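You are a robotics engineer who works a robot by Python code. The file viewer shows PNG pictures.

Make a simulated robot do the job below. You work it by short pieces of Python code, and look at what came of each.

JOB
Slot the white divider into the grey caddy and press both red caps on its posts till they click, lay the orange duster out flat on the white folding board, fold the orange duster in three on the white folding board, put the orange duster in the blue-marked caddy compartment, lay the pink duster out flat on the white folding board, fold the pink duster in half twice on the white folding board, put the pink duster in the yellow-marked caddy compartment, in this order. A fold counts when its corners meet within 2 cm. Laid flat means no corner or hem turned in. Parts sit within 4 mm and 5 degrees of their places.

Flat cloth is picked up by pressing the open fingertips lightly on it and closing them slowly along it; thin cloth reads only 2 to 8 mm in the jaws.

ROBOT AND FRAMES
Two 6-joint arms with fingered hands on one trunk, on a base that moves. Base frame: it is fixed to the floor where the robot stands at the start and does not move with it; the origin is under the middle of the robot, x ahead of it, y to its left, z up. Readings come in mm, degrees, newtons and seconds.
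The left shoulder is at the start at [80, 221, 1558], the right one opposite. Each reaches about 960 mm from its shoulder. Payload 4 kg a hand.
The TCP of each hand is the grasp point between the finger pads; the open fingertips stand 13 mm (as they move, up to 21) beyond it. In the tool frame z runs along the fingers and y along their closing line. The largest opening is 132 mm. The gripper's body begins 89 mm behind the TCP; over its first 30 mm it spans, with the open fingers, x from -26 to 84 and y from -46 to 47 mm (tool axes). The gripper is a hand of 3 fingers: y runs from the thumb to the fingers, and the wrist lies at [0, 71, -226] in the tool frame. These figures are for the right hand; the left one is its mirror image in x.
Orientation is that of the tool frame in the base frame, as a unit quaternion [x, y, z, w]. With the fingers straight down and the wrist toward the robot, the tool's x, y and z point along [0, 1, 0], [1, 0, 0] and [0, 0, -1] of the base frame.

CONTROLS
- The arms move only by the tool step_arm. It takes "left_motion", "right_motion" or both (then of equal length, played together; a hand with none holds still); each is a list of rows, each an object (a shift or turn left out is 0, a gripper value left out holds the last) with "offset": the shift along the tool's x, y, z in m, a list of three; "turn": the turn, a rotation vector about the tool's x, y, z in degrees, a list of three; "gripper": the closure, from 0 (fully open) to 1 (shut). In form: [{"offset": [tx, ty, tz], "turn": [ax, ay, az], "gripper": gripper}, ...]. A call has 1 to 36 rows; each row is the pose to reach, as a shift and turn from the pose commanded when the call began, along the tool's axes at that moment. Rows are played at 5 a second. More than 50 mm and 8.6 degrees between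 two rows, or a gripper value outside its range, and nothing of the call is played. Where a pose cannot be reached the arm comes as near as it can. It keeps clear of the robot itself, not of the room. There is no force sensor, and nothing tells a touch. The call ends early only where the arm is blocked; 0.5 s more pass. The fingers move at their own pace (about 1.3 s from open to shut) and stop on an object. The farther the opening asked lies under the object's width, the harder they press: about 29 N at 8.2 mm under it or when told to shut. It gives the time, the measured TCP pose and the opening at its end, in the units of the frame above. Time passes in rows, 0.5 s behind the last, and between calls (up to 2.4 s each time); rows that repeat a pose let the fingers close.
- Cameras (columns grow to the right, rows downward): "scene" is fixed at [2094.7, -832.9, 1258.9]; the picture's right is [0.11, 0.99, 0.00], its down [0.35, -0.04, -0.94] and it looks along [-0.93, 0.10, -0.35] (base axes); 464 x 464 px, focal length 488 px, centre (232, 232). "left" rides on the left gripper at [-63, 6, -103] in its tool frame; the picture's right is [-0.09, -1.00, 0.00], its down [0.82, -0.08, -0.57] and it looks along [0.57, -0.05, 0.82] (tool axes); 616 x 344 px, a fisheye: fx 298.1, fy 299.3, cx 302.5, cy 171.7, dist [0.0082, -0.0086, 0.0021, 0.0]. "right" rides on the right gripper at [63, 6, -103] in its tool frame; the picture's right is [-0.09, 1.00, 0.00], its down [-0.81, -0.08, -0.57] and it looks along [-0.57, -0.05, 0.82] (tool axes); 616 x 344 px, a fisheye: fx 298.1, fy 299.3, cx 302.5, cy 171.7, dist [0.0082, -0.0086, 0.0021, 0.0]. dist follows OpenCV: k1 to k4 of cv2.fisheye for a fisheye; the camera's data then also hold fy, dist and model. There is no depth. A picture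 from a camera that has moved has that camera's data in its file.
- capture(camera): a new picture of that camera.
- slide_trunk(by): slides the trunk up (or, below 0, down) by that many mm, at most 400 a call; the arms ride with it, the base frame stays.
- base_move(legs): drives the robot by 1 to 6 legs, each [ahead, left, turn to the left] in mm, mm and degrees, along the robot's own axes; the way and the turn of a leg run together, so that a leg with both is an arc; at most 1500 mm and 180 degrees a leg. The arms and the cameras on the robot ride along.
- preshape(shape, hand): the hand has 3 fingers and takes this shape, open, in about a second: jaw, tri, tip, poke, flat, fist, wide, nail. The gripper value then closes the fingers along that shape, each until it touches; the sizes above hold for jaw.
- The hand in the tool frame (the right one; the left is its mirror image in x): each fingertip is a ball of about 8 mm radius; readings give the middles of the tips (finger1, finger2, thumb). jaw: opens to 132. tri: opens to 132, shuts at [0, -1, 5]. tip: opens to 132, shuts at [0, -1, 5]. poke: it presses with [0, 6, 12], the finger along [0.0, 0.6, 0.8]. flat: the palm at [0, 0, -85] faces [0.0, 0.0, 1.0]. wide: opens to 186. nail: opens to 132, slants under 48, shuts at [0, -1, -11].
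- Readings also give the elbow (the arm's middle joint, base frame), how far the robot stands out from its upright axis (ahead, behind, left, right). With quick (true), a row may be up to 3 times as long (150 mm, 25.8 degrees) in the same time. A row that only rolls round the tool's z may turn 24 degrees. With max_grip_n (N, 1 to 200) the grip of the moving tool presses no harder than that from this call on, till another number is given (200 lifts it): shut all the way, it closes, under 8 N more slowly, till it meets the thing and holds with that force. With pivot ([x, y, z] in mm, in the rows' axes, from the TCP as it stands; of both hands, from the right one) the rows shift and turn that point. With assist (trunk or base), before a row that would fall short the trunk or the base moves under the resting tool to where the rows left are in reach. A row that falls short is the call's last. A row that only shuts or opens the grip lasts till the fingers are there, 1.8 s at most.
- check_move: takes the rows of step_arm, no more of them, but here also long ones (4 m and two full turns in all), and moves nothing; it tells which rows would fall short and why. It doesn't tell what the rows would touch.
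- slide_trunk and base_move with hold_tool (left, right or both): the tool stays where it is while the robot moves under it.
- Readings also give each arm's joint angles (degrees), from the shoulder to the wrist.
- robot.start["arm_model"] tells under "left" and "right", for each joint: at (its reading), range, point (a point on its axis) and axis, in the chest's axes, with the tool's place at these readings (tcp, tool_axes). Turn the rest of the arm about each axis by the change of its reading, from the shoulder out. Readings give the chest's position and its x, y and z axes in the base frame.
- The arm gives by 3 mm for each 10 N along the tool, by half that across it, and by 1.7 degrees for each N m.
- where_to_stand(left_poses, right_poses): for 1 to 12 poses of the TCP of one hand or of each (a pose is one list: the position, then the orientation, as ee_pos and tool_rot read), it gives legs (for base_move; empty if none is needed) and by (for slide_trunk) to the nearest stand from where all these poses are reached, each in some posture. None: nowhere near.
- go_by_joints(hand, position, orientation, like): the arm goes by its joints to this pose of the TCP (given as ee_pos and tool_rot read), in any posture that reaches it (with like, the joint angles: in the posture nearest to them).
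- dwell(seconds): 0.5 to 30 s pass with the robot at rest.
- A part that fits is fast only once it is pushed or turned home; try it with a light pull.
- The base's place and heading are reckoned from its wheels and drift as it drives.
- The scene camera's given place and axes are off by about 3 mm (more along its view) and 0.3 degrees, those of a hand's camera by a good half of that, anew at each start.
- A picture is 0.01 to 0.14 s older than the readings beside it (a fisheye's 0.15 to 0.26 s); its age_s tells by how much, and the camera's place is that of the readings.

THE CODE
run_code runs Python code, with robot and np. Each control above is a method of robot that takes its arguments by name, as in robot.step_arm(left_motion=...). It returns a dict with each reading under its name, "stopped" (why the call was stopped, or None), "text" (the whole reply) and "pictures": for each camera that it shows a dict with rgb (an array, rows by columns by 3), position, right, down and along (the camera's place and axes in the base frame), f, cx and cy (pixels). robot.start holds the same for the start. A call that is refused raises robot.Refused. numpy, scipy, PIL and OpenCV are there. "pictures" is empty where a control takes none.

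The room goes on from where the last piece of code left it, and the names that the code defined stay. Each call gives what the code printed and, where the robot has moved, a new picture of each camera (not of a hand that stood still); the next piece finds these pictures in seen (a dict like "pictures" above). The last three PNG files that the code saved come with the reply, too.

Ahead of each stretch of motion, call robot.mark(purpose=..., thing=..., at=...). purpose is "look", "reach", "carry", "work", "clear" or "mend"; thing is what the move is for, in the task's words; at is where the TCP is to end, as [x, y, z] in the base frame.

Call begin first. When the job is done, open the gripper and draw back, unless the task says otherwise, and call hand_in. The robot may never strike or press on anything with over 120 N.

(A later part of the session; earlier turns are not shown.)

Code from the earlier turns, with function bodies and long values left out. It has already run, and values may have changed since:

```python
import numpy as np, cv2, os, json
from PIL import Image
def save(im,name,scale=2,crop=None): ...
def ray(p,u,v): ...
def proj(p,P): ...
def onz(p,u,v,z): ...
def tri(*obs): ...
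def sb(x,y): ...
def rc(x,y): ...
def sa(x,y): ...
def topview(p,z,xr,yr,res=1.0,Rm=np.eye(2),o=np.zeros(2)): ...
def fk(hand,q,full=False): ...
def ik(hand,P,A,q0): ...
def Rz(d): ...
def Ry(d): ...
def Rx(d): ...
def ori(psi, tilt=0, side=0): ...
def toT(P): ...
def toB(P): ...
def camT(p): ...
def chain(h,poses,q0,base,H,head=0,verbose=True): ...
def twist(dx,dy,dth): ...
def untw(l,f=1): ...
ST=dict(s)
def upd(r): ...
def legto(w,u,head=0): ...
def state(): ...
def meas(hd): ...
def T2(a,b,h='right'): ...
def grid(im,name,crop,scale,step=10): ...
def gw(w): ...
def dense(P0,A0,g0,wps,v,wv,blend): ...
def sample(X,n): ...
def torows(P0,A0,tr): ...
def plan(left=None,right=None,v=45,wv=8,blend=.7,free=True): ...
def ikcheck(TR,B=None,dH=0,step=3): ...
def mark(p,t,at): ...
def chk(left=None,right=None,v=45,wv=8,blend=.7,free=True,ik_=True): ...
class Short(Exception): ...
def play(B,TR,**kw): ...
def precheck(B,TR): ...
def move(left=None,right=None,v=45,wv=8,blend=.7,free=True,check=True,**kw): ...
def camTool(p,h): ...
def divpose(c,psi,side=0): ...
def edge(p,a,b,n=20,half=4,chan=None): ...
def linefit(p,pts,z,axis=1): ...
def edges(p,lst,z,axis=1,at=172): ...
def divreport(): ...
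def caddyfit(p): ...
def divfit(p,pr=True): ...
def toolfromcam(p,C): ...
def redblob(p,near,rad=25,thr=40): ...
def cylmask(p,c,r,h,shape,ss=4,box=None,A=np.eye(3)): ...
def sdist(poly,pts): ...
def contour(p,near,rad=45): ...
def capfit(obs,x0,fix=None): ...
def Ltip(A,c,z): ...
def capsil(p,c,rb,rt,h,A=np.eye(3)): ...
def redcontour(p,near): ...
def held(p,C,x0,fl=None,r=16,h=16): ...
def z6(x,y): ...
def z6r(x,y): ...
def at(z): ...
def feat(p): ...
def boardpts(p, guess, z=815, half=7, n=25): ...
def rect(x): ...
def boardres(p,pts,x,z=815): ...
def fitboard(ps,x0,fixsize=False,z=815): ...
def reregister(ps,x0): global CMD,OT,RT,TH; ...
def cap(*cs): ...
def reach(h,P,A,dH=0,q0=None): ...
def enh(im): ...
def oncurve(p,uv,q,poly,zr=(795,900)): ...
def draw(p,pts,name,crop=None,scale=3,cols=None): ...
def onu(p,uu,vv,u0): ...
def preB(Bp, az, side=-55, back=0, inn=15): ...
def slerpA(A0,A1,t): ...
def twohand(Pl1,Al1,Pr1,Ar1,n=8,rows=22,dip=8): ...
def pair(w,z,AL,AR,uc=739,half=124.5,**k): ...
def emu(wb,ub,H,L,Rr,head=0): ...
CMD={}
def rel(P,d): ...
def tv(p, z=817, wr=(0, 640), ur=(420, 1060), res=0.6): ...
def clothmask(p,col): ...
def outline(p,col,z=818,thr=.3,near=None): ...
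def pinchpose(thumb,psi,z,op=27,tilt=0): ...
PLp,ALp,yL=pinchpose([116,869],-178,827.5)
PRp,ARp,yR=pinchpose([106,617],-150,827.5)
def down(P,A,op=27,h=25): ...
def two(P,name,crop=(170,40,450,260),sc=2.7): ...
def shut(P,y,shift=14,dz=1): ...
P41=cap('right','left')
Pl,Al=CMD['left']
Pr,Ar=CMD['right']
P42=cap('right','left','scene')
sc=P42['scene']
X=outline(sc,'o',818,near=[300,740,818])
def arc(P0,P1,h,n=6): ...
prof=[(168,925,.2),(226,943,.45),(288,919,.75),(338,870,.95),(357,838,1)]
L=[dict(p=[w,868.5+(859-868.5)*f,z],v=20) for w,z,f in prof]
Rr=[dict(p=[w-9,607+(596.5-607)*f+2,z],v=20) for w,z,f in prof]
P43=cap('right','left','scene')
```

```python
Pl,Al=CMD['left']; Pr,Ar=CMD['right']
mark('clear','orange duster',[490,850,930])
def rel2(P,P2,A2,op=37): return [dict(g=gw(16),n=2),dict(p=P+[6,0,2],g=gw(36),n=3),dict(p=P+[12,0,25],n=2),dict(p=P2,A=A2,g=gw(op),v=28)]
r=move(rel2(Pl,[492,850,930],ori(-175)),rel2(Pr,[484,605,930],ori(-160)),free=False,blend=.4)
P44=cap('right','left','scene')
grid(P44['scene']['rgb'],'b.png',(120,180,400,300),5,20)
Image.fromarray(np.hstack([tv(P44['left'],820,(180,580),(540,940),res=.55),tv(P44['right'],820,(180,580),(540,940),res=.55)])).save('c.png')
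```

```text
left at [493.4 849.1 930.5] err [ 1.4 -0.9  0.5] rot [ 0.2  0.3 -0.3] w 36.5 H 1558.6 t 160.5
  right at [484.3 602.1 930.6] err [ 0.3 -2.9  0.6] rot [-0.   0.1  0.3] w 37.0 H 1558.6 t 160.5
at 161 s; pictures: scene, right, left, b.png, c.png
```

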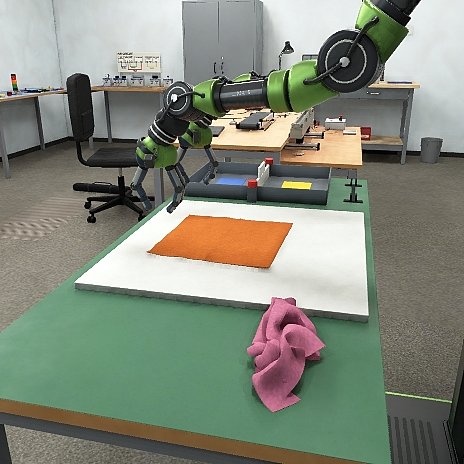

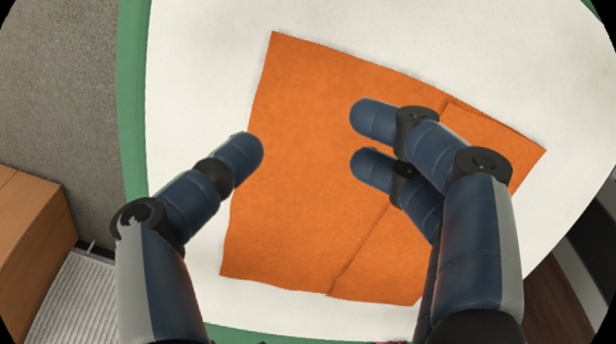

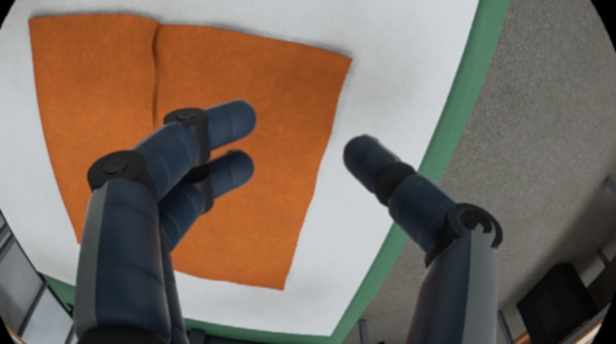

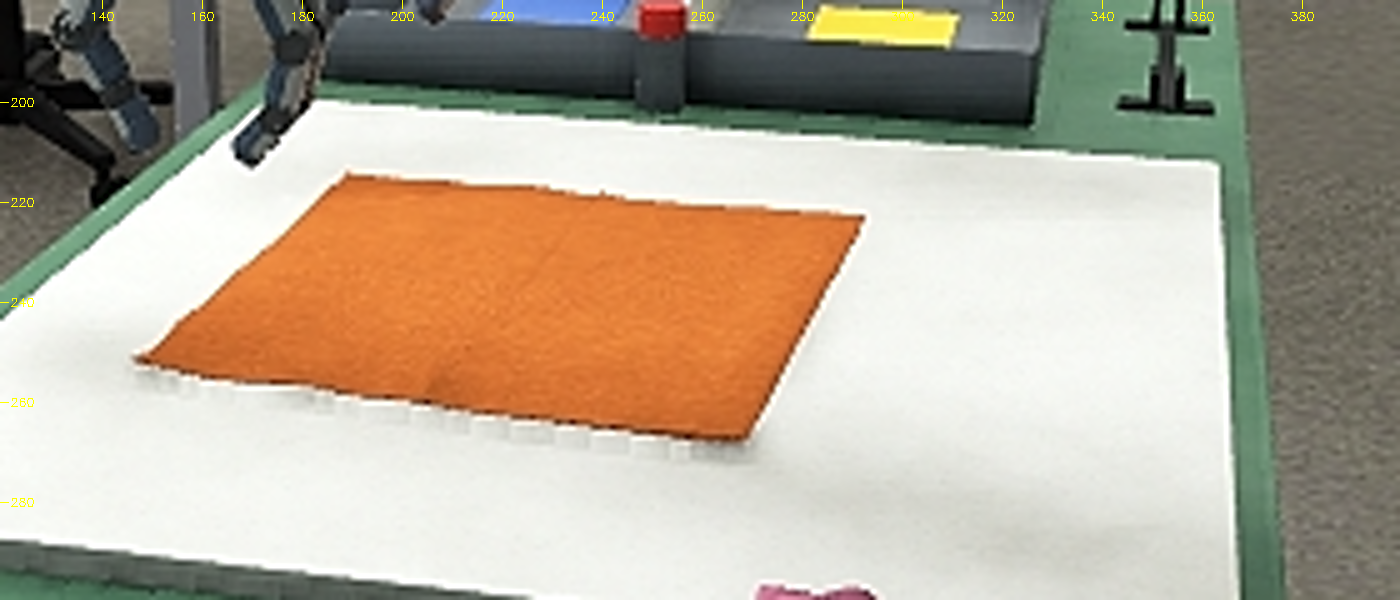

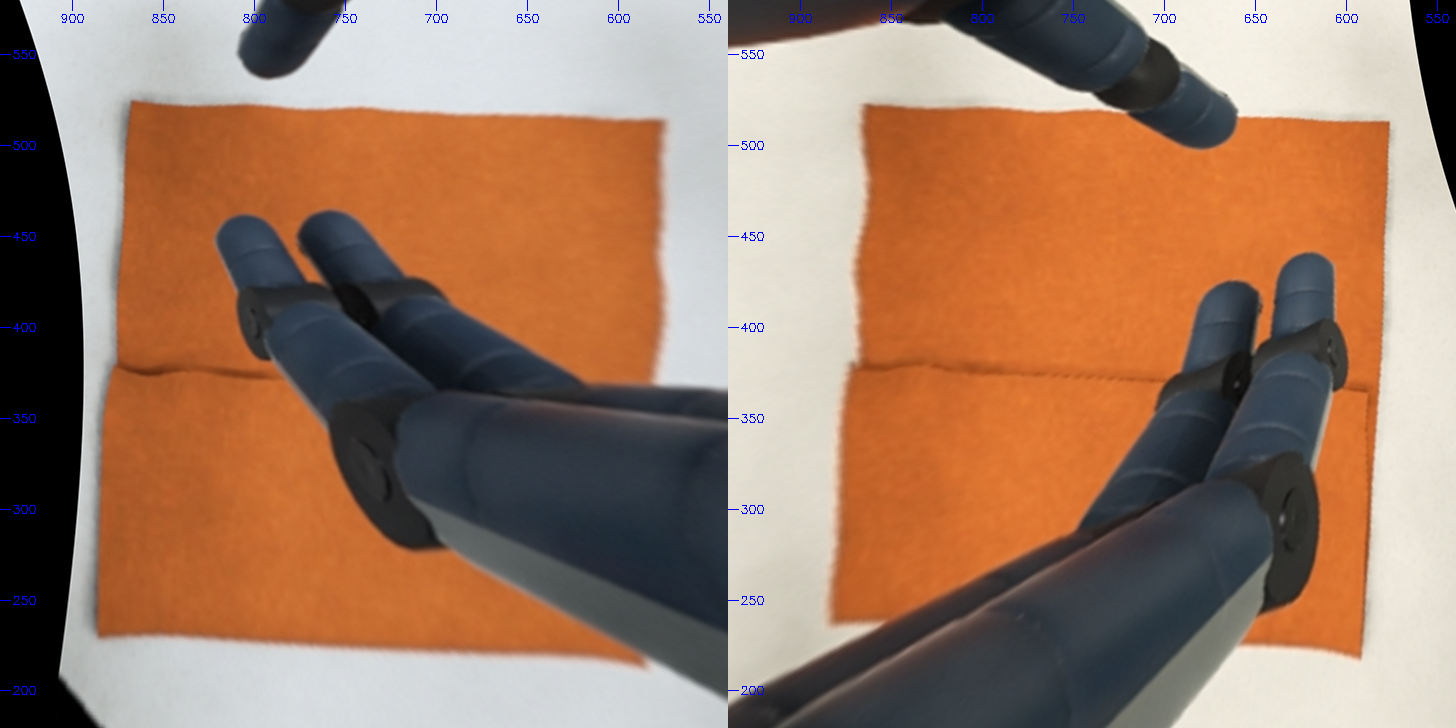

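```python
mark('reach','orange duster',[492,850,829])
r=upd(robot.slide_trunk(by=-70)); CMD={}
def pp(c,psi,z): 
    A=ori(psi); return np.r_[c,z],A,A[:,1].copy()
PLp,ALp,yL=pp([491.5,849],-177,829); PRp,ARp,yR=pp([482,600],-162,829)
def down(P,A,op=36): return [dict(p=P+[0,0,8],A=A,g=gw(op),v=10),dict(p=P,v=3.5)]
r=move(down(PLp,ALp),down(PRp,ARp),blend=.4)
P45=cap('right','left'); print(ST['left_fingertips'],ST['right_fingertips'])
def shut(P,y,shift=19,dz=0,n=10): return [dict(p=P+y*shift+[0,0,dz],g=gw(3),n=n),dict(g=1,n=1.5),dict(n=1.5)]
r=move(shut(PLp,yL),shut(PRp,yR),free=False,blend=0)
P46=cap('right','left','scene'); print(ST['left_fingertips'],ST['right_fingertips'])
two(P45,'a.png');two(P46,'b.png')
```

```text
left at [492.4 850.9 831. ] err [0.9 1.9 2. ] rot [-0.1 -0.   0.7] w 36.7 H 1488.6 t 163.9
  right at [483.3 600.1 830.5] err [1.3 0.1 1.5] rot [ 0.  -0.1 -0.2] w 37.1 H 1488.6 t 163.9
[[-12.7, 25.6, 4.8], [12.2, 25.8, 4.9], [0.5, -26.5, 4.0]] [[12.2, 26.8, 4.8], [-11.9, 25.5, 4.9], [-0.2, -27.1, 3.7]]
  left at [474.  848.6 829.5] err [1.5 0.6 0.5] rot [-0.1 -0.   0.1] w 8.4 H 1488.4 t 167.1
  right at [463.9 593.2 828.4] err [-0.1 -0.9 -0.6] rot [ 0.1 -0.1 -0.2] w 8.1 H 1488.4 t 167.1
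[[-11.7, 7.5, 2.6], [11.8, 7.4, 3.2], [-0.5, -5.0, -0.5]] [[12.6, 4.2, 2.2], [-12.0, 7.0, 1.9], [-0.5, -5.9, 1.0]]
at 167 s; pictures: scene, right, left, a.png, b.png
```

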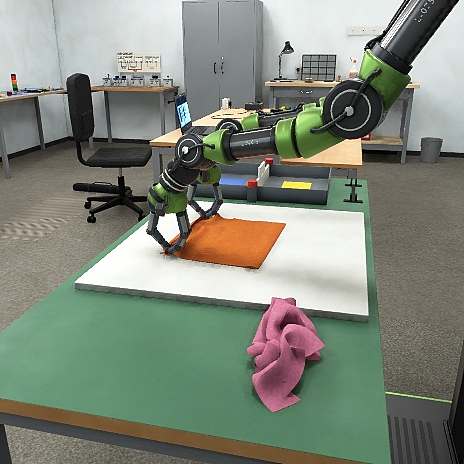

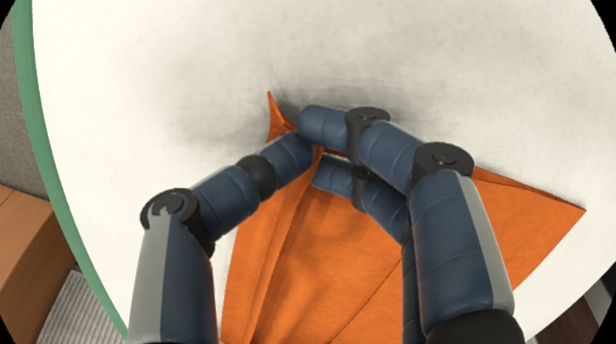

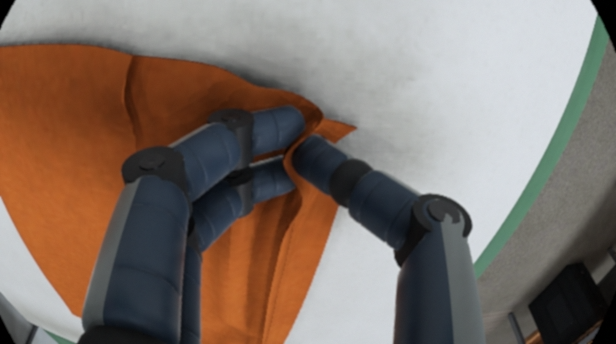

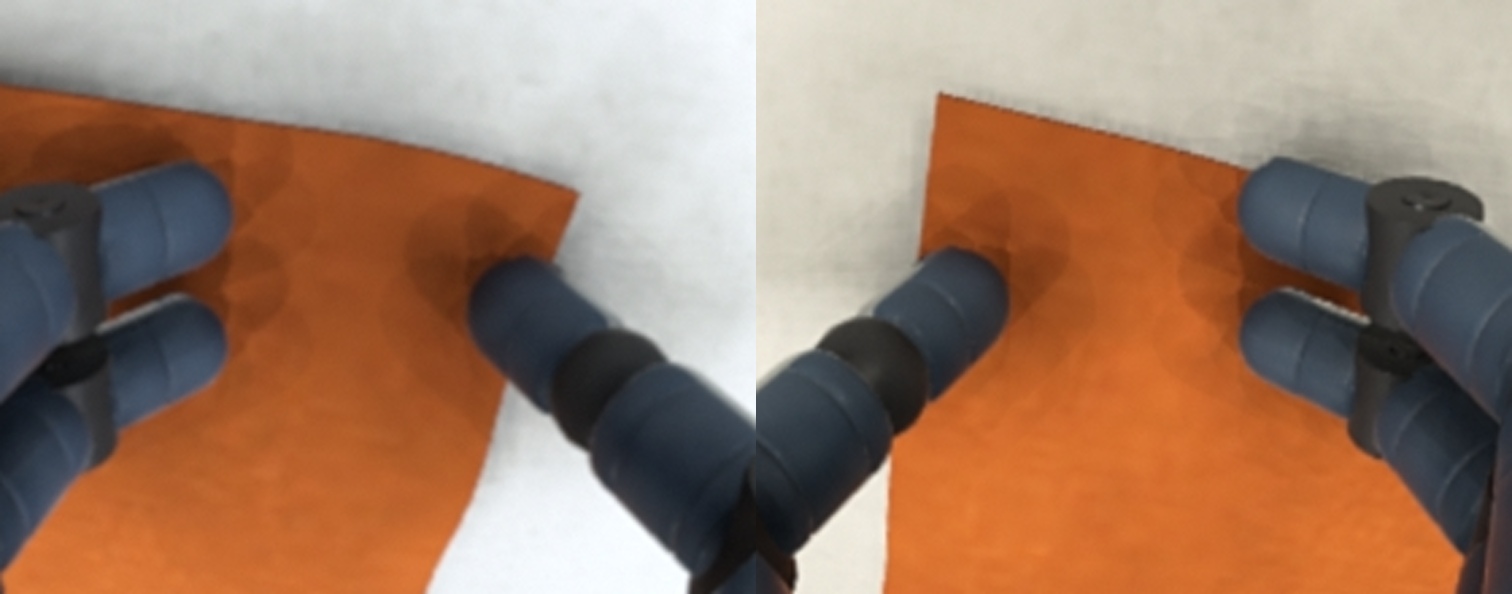

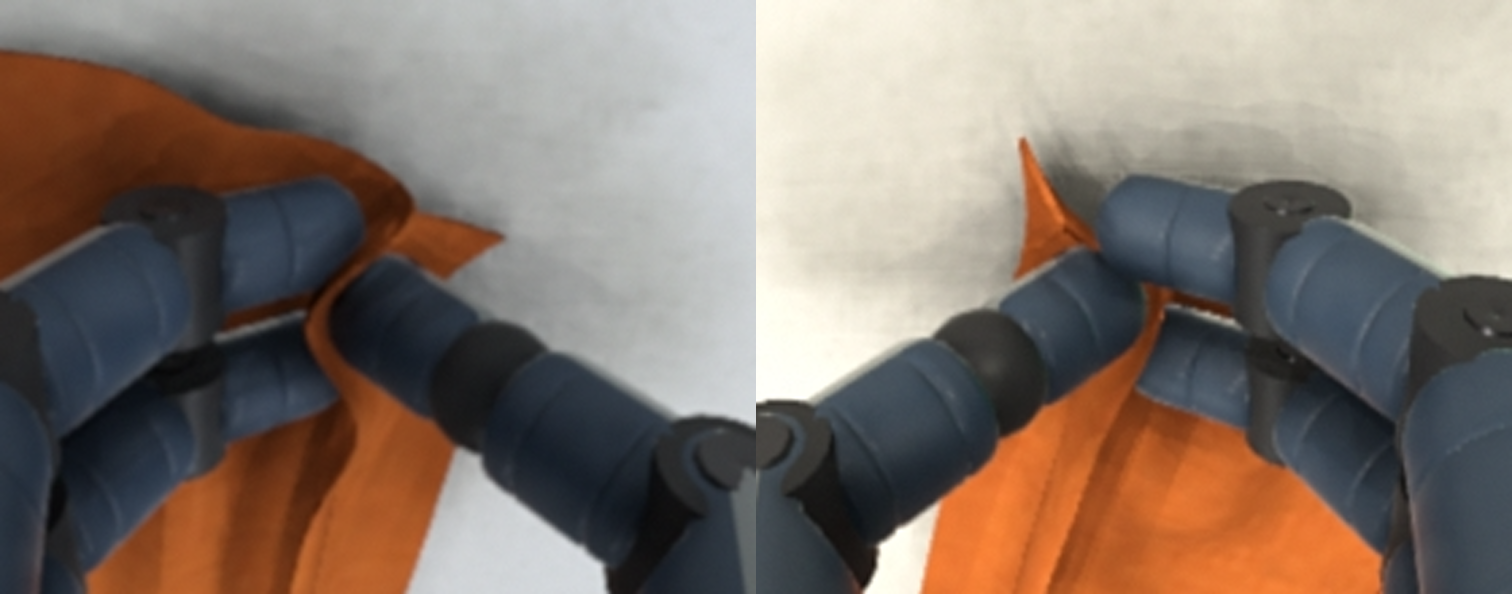

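```python
Pl,Al=CMD['left']; Pr,Ar=CMD['right']
mark('work','orange duster',[285,865,842])
r=move([dict(p=Pl+[2,0,20],v=10),dict(p=Pl+[-8,1,62],v=15)],[dict(p=Pr+[2,0,20],v=10),dict(p=Pr+[-8,0,62],v=15)],free=False,blend=.3)
P47=cap('right','left','scene'); print(ST['left_fingertips'],ST['right_fingertips'])
two(P47,'a.png')
grid(P47['scene']['rgb'],'b.png',(120,180,400,300),5,20)
Image.fromarray(np.hstack([tv(P47['left'],820,(180,580),(540,940),res=.55),tv(P47['right'],820,(180,580),(540,940),res=.55)])).save('c.png')
```

```text
left at [464.9 850.2 889.7] err [ 0.4  1.2 -1.3] rot [-0.2 -0.1  0.1] w 8.0 H 1487.9 t 168.9
  right at [457.1 594.  888.1] err [ 1.1 -0.2 -2.9] rot [ 0.  -0.1 -0.2] w 8.1 H 1487.9 t 168.9
[[-11.6, 5.8, 3.0], [11.9, 5.5, 2.8], [-0.5, -5.0, -0.5]] [[12.6, 4.2, 2.2], [-12.4, 6.8, 3.6], [-0.5, -5.9, 1.0]]
at 169 s; pictures: scene, right, left, a.png, b.png, c.png
```

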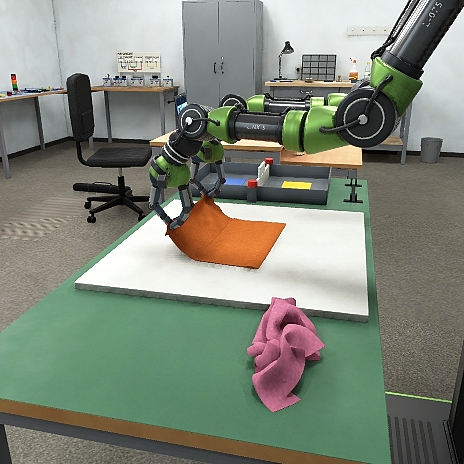

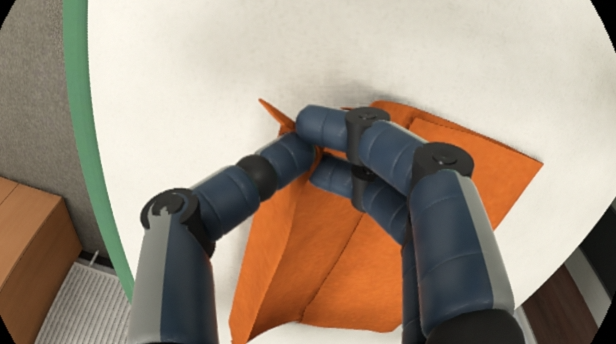

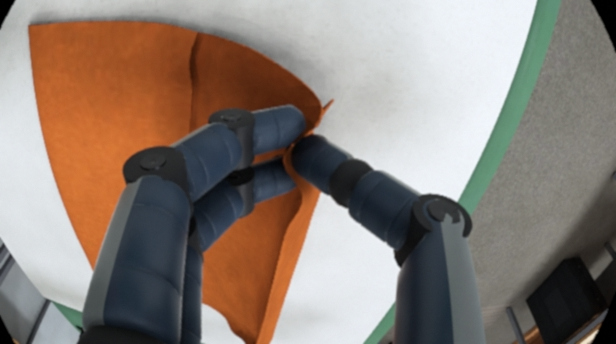

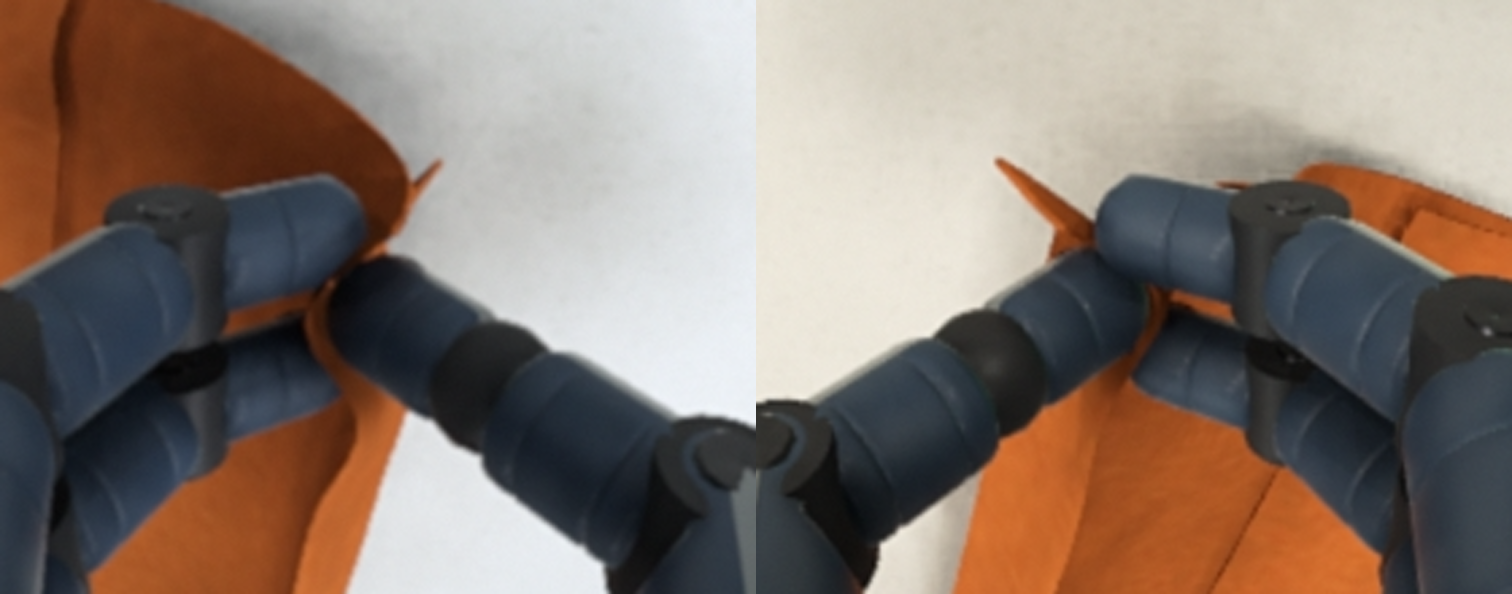

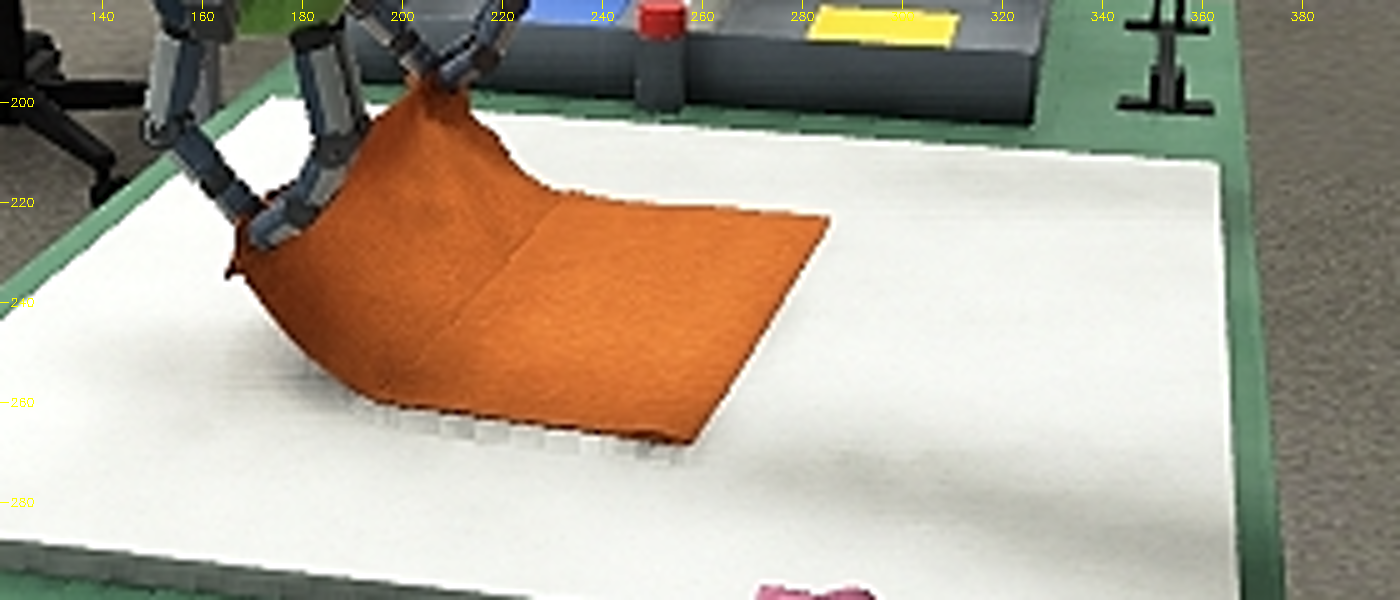

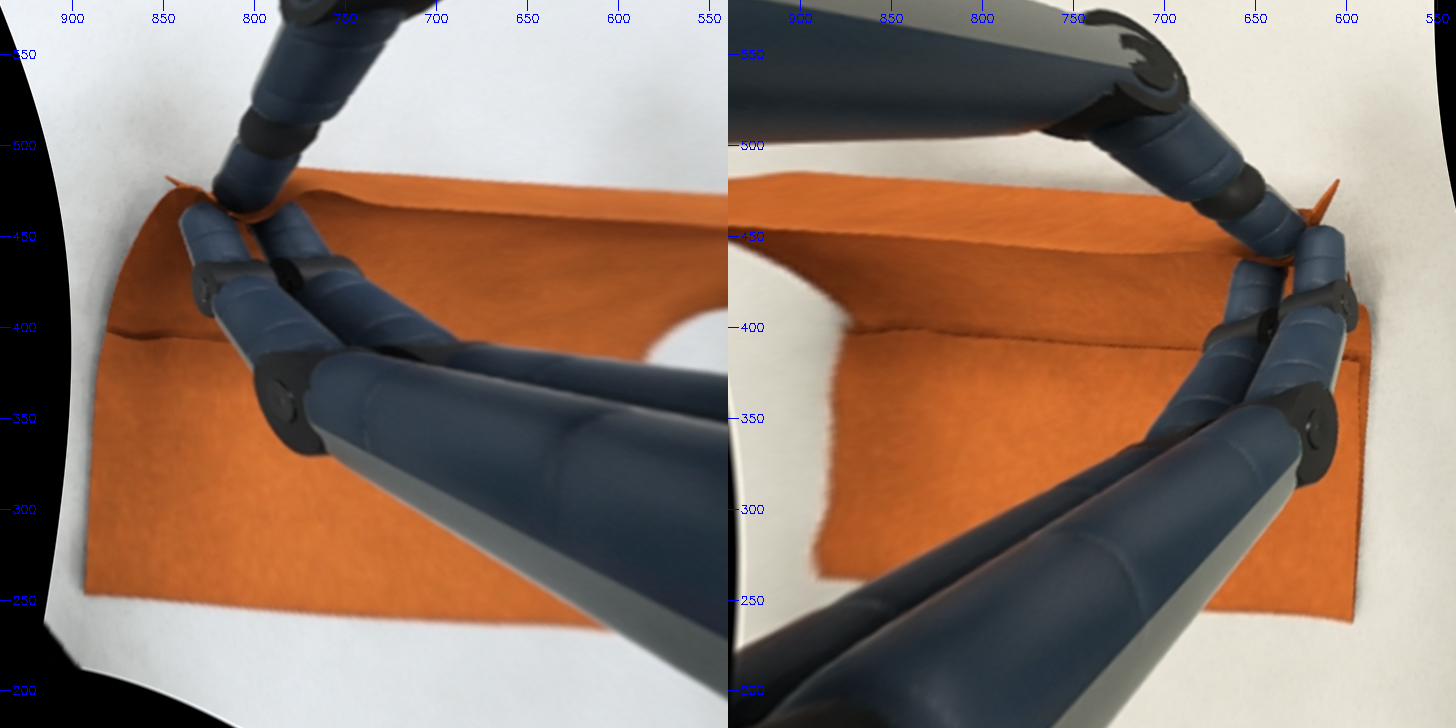

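```python
prof=[(435,909,.2),(398,915,.42),(350,897,.72),(316,864,.92),(302,841,1)]
L=[dict(p=[w,849+(869-849)*f,z],v=17) for w,z,f in prof]
Rr=[dict(p=[w-9-6*f,594+(613-594)*f,z],v=17,A=ori(-162+4*f)) for w,z,f in prof]
L[-1]['v']=Rr[-1]['v']=10
r=move(L,Rr,free=False,blend=.6)
P48=cap('right','left','scene')
grid(P48['scene']['rgb'],'a.png',(160,180,340,290),7,20)
op=[dict(g=gw(20),n=2),dict(g=gw(54),n=3),dict(n=1)]
Image.fromarray(np.hstack([tv(P48['left'],824,(180,480),(540,940),res=.55),tv(P48['right'],824,(180,480),(540,940),res=.55)])).save('c.png')
```

```text
left at [302.5 868.7 839.7] err [ 0.5 -0.3 -1.3] rot [-0.2 -0.1  0.1] w 8.0 H 1488.2 t 172.6
  right at [288.3 612.6 838.6] err [ 1.3 -0.4 -2.4] rot [-0.1 -0.  -0.3] w 8.0 H 1488.2 t 172.6
at 173 s; pictures: scene, right, left, a.png, c.png
```

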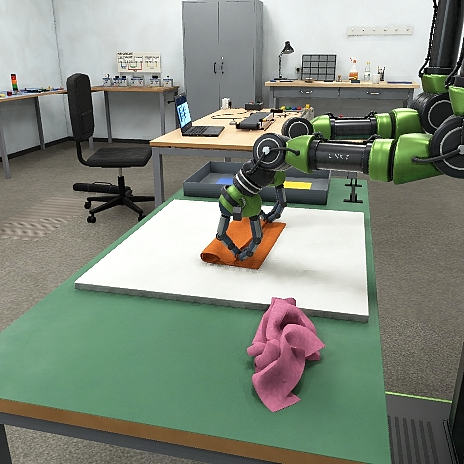

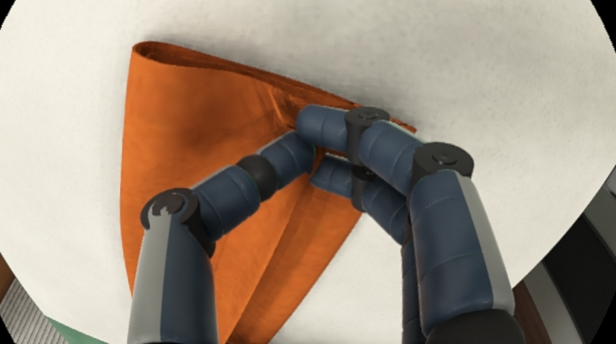

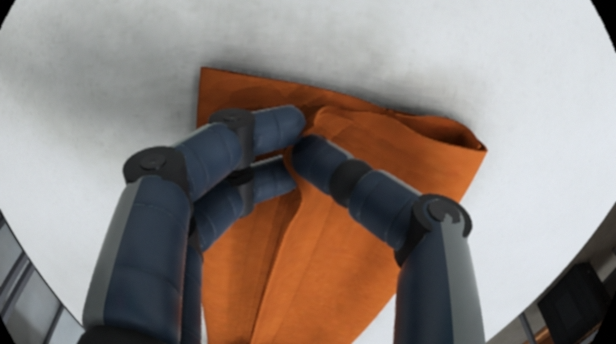

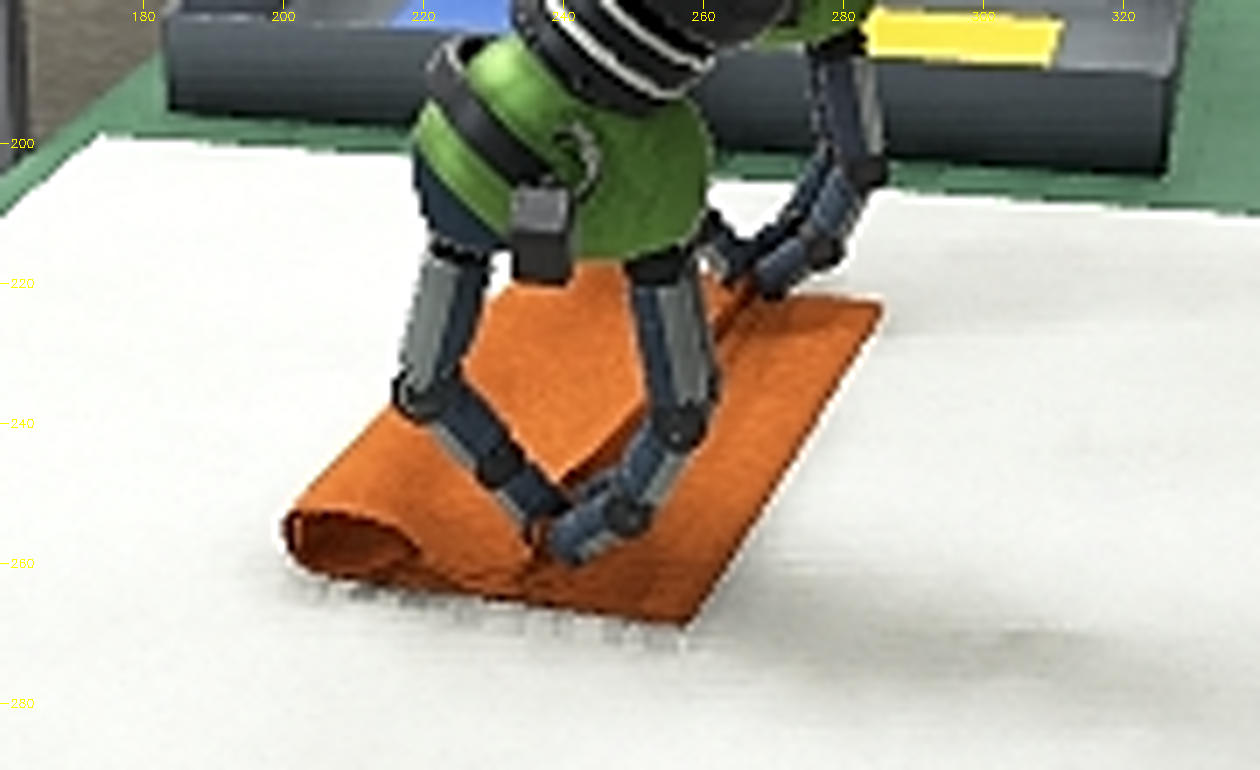

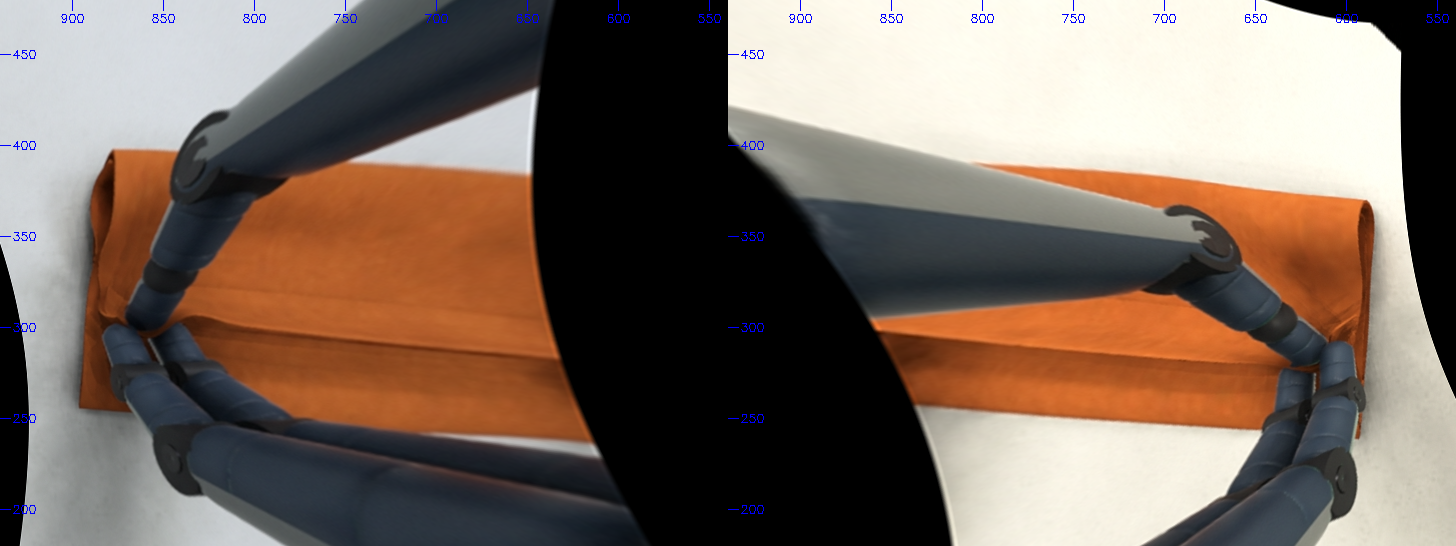

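```python
mark('clear','orange duster',[300,869,845])
r=move(op,op,free=False,blend=.3)
P49=cap('right','left','scene')
grid(P49['scene']['rgb'],'a.png',(160,180,340,290),7,20)
two(P49,'b.png',(130,20,490,280),2.1)
```

```text
left at [302.6 868.9 839.7] err [ 0.6 -0.1 -1.3] rot [-0.2 -0.1  0.1] w 53.3 H 1488.2 t 175.7
  right at [288.3 612.3 838.7] err [ 1.3 -0.7 -2.3] rot [-0.1 -0.  -0.3] w 53.0 H 1488.2 t 175.7
at 176 s; pictures: scene, right, left, a.png, b.png
```

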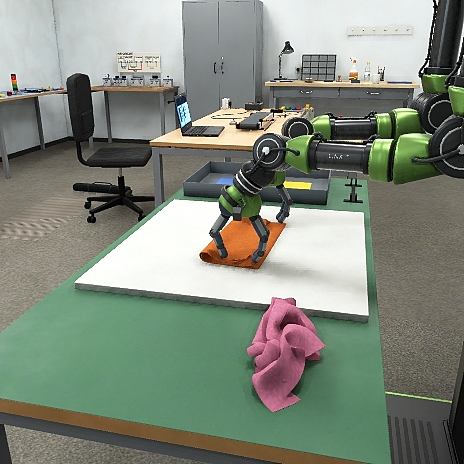

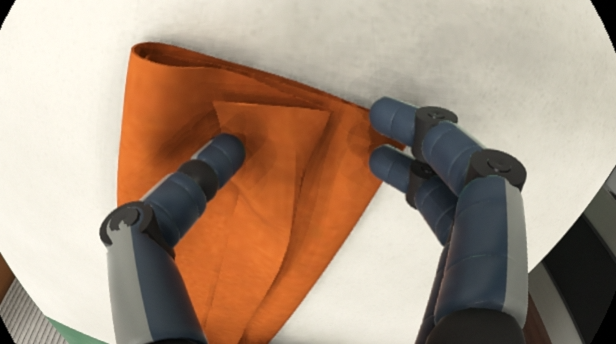

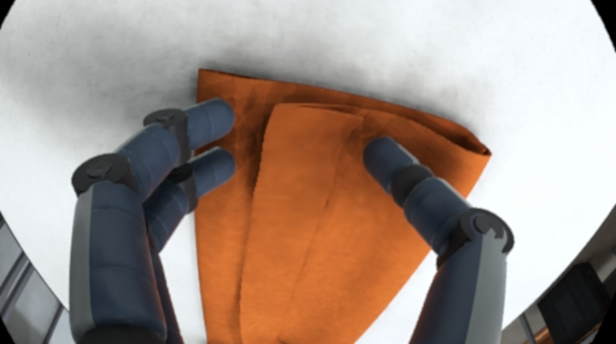

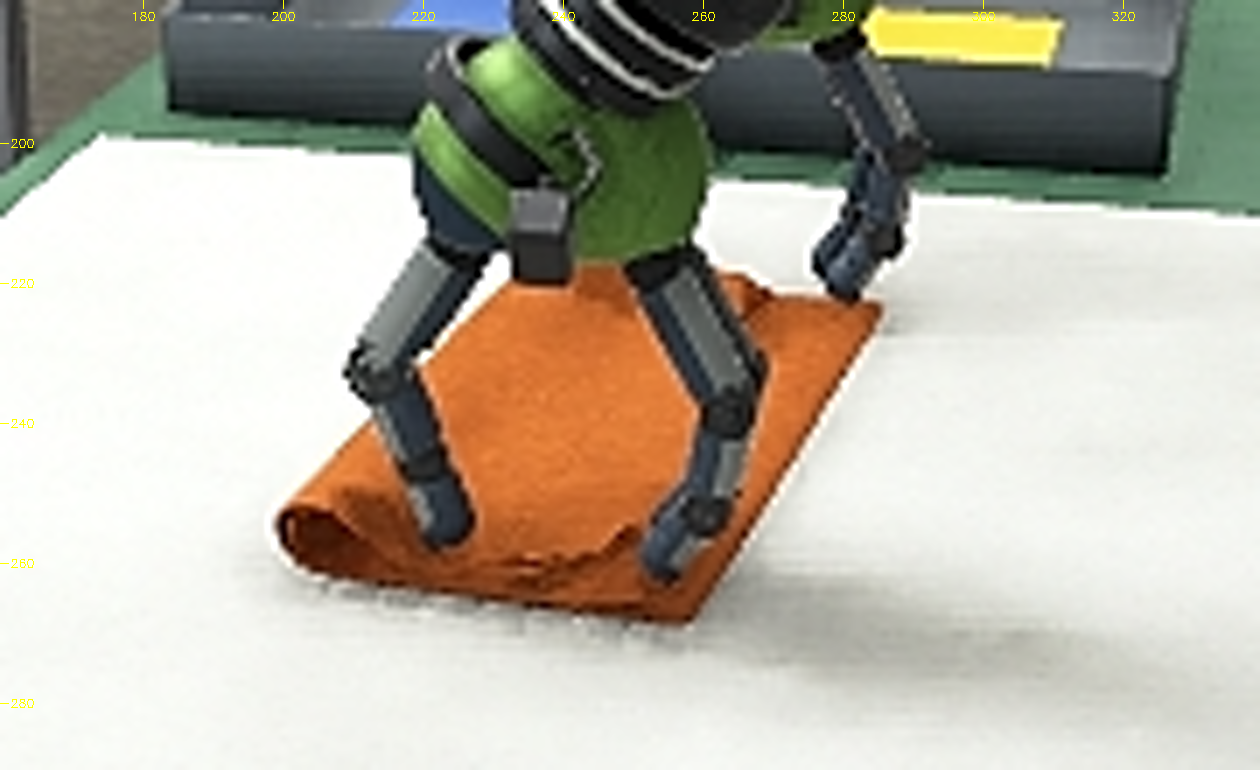

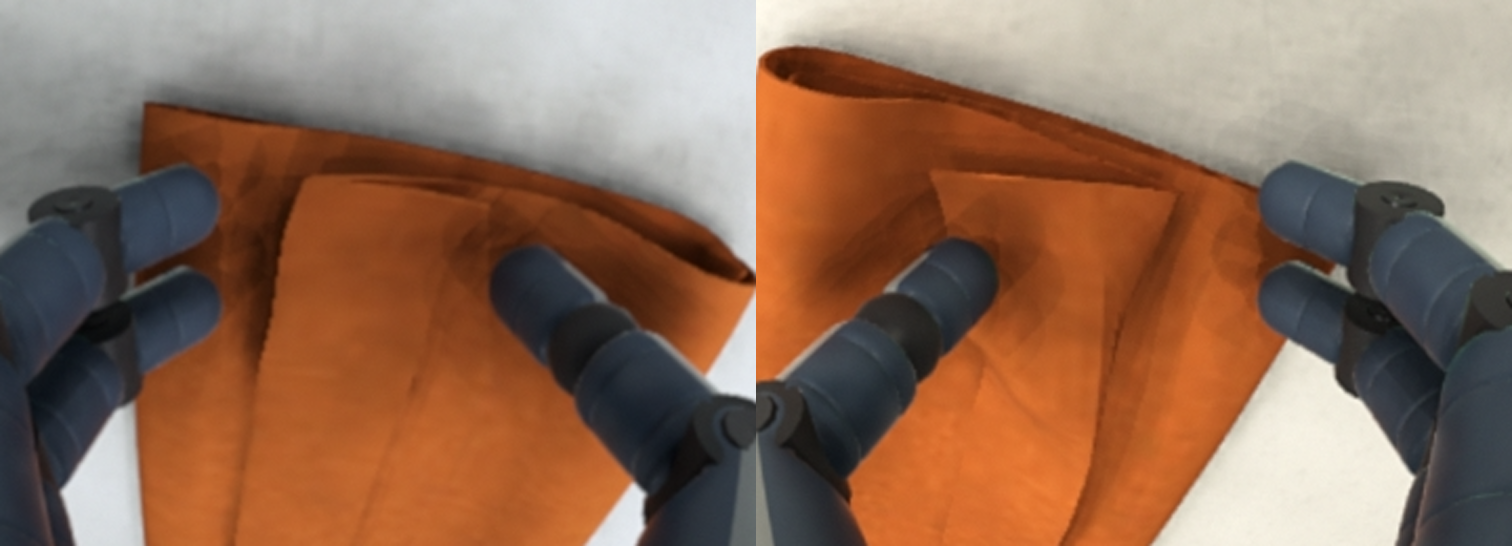

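```python
import inspect
P50=cap('left','right','scene')
print(type(P50), P50.keys() if hasattr(P50,'keys') else len(P50))
state()
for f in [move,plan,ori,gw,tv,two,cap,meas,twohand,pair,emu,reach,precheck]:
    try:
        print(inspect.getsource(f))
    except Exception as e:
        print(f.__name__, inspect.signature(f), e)
```

```text
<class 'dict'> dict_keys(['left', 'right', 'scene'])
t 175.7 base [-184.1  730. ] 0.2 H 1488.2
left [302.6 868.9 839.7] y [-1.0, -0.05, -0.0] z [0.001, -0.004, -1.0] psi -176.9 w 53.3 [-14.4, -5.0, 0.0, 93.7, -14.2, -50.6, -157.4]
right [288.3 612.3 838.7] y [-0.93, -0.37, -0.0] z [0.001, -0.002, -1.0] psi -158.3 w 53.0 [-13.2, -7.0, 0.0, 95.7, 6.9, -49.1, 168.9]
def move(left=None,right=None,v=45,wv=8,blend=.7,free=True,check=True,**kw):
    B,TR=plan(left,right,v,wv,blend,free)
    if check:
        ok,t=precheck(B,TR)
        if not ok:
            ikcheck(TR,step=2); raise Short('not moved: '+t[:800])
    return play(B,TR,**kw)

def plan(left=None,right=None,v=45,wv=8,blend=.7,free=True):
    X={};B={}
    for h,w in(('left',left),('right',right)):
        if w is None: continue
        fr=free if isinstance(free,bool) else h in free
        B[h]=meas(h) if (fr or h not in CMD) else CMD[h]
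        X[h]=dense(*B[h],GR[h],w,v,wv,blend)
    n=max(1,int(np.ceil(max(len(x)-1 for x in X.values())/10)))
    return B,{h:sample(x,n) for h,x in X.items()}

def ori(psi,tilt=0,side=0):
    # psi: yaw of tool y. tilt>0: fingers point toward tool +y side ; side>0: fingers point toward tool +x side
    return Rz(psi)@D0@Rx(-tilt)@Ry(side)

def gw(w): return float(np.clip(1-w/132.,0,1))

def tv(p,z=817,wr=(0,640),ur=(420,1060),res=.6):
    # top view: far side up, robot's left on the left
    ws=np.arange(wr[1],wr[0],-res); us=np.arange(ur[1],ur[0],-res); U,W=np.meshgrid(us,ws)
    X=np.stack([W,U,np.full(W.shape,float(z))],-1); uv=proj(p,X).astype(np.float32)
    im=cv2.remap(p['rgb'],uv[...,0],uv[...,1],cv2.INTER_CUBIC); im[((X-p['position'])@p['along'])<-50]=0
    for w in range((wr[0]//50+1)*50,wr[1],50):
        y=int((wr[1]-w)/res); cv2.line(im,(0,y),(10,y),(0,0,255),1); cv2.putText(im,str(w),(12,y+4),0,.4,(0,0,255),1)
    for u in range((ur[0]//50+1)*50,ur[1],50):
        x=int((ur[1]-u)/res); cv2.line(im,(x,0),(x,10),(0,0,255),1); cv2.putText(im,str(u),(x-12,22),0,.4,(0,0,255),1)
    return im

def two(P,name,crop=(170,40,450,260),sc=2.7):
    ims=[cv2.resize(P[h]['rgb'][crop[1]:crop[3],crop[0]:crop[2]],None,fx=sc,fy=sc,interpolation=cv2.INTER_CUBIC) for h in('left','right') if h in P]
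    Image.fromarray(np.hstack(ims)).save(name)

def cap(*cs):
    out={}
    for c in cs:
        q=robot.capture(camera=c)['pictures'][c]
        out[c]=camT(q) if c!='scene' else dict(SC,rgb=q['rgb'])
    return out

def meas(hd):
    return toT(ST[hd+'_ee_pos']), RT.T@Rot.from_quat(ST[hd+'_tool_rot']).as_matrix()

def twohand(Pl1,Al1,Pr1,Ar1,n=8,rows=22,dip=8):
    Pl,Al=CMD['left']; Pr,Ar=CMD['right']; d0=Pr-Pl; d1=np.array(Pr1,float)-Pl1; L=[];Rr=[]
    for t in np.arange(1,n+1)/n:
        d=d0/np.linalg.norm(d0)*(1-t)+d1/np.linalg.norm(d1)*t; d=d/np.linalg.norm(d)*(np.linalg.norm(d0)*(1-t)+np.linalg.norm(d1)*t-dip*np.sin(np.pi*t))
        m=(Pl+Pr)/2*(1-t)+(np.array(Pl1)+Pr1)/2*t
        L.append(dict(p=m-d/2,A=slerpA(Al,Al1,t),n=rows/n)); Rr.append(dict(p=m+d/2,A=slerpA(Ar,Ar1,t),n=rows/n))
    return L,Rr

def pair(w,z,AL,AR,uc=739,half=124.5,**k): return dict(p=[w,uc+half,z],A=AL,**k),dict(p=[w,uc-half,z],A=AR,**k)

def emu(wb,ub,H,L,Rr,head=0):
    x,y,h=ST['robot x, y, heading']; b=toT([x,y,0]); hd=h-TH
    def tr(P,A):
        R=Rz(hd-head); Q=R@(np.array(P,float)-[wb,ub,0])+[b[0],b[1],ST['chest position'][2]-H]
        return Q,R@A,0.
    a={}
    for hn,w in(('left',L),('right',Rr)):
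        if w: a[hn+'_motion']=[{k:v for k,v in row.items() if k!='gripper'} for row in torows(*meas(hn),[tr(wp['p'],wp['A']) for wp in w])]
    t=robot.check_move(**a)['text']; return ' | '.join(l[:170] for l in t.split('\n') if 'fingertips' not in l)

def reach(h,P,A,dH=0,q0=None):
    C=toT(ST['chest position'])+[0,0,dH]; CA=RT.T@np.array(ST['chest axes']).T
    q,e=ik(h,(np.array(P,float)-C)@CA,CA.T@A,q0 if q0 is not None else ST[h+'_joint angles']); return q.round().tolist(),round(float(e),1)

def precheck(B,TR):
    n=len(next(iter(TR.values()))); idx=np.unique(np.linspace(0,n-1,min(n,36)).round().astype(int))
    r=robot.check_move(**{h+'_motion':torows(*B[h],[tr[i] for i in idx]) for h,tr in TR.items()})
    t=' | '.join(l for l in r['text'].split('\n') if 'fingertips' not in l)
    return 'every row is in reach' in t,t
at 176 s; pictures: none, as the robot has not moved
```

```python
Image.fromarray(np.vstack([cv2.resize(P50[h]['rgb'],None,fx=2,fy=2,interpolation=cv2.INTER_CUBIC) for h in('left','right')])).save('a.png')
im=P50['scene']['rgb']
Image.fromarray(cv2.resize(im,None,fx=2.5,fy=2.5,interpolation=cv2.INTER_CUBIC)).save('b.png')
Image.fromarray(np.hstack([tv(P50[h],z=824,wr=(200,450),ur=(550,930),res=.5) for h in('left','right')])).save('c.png')
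```

```text
at 176 s; pictures: a.png, b.png, c.png
```

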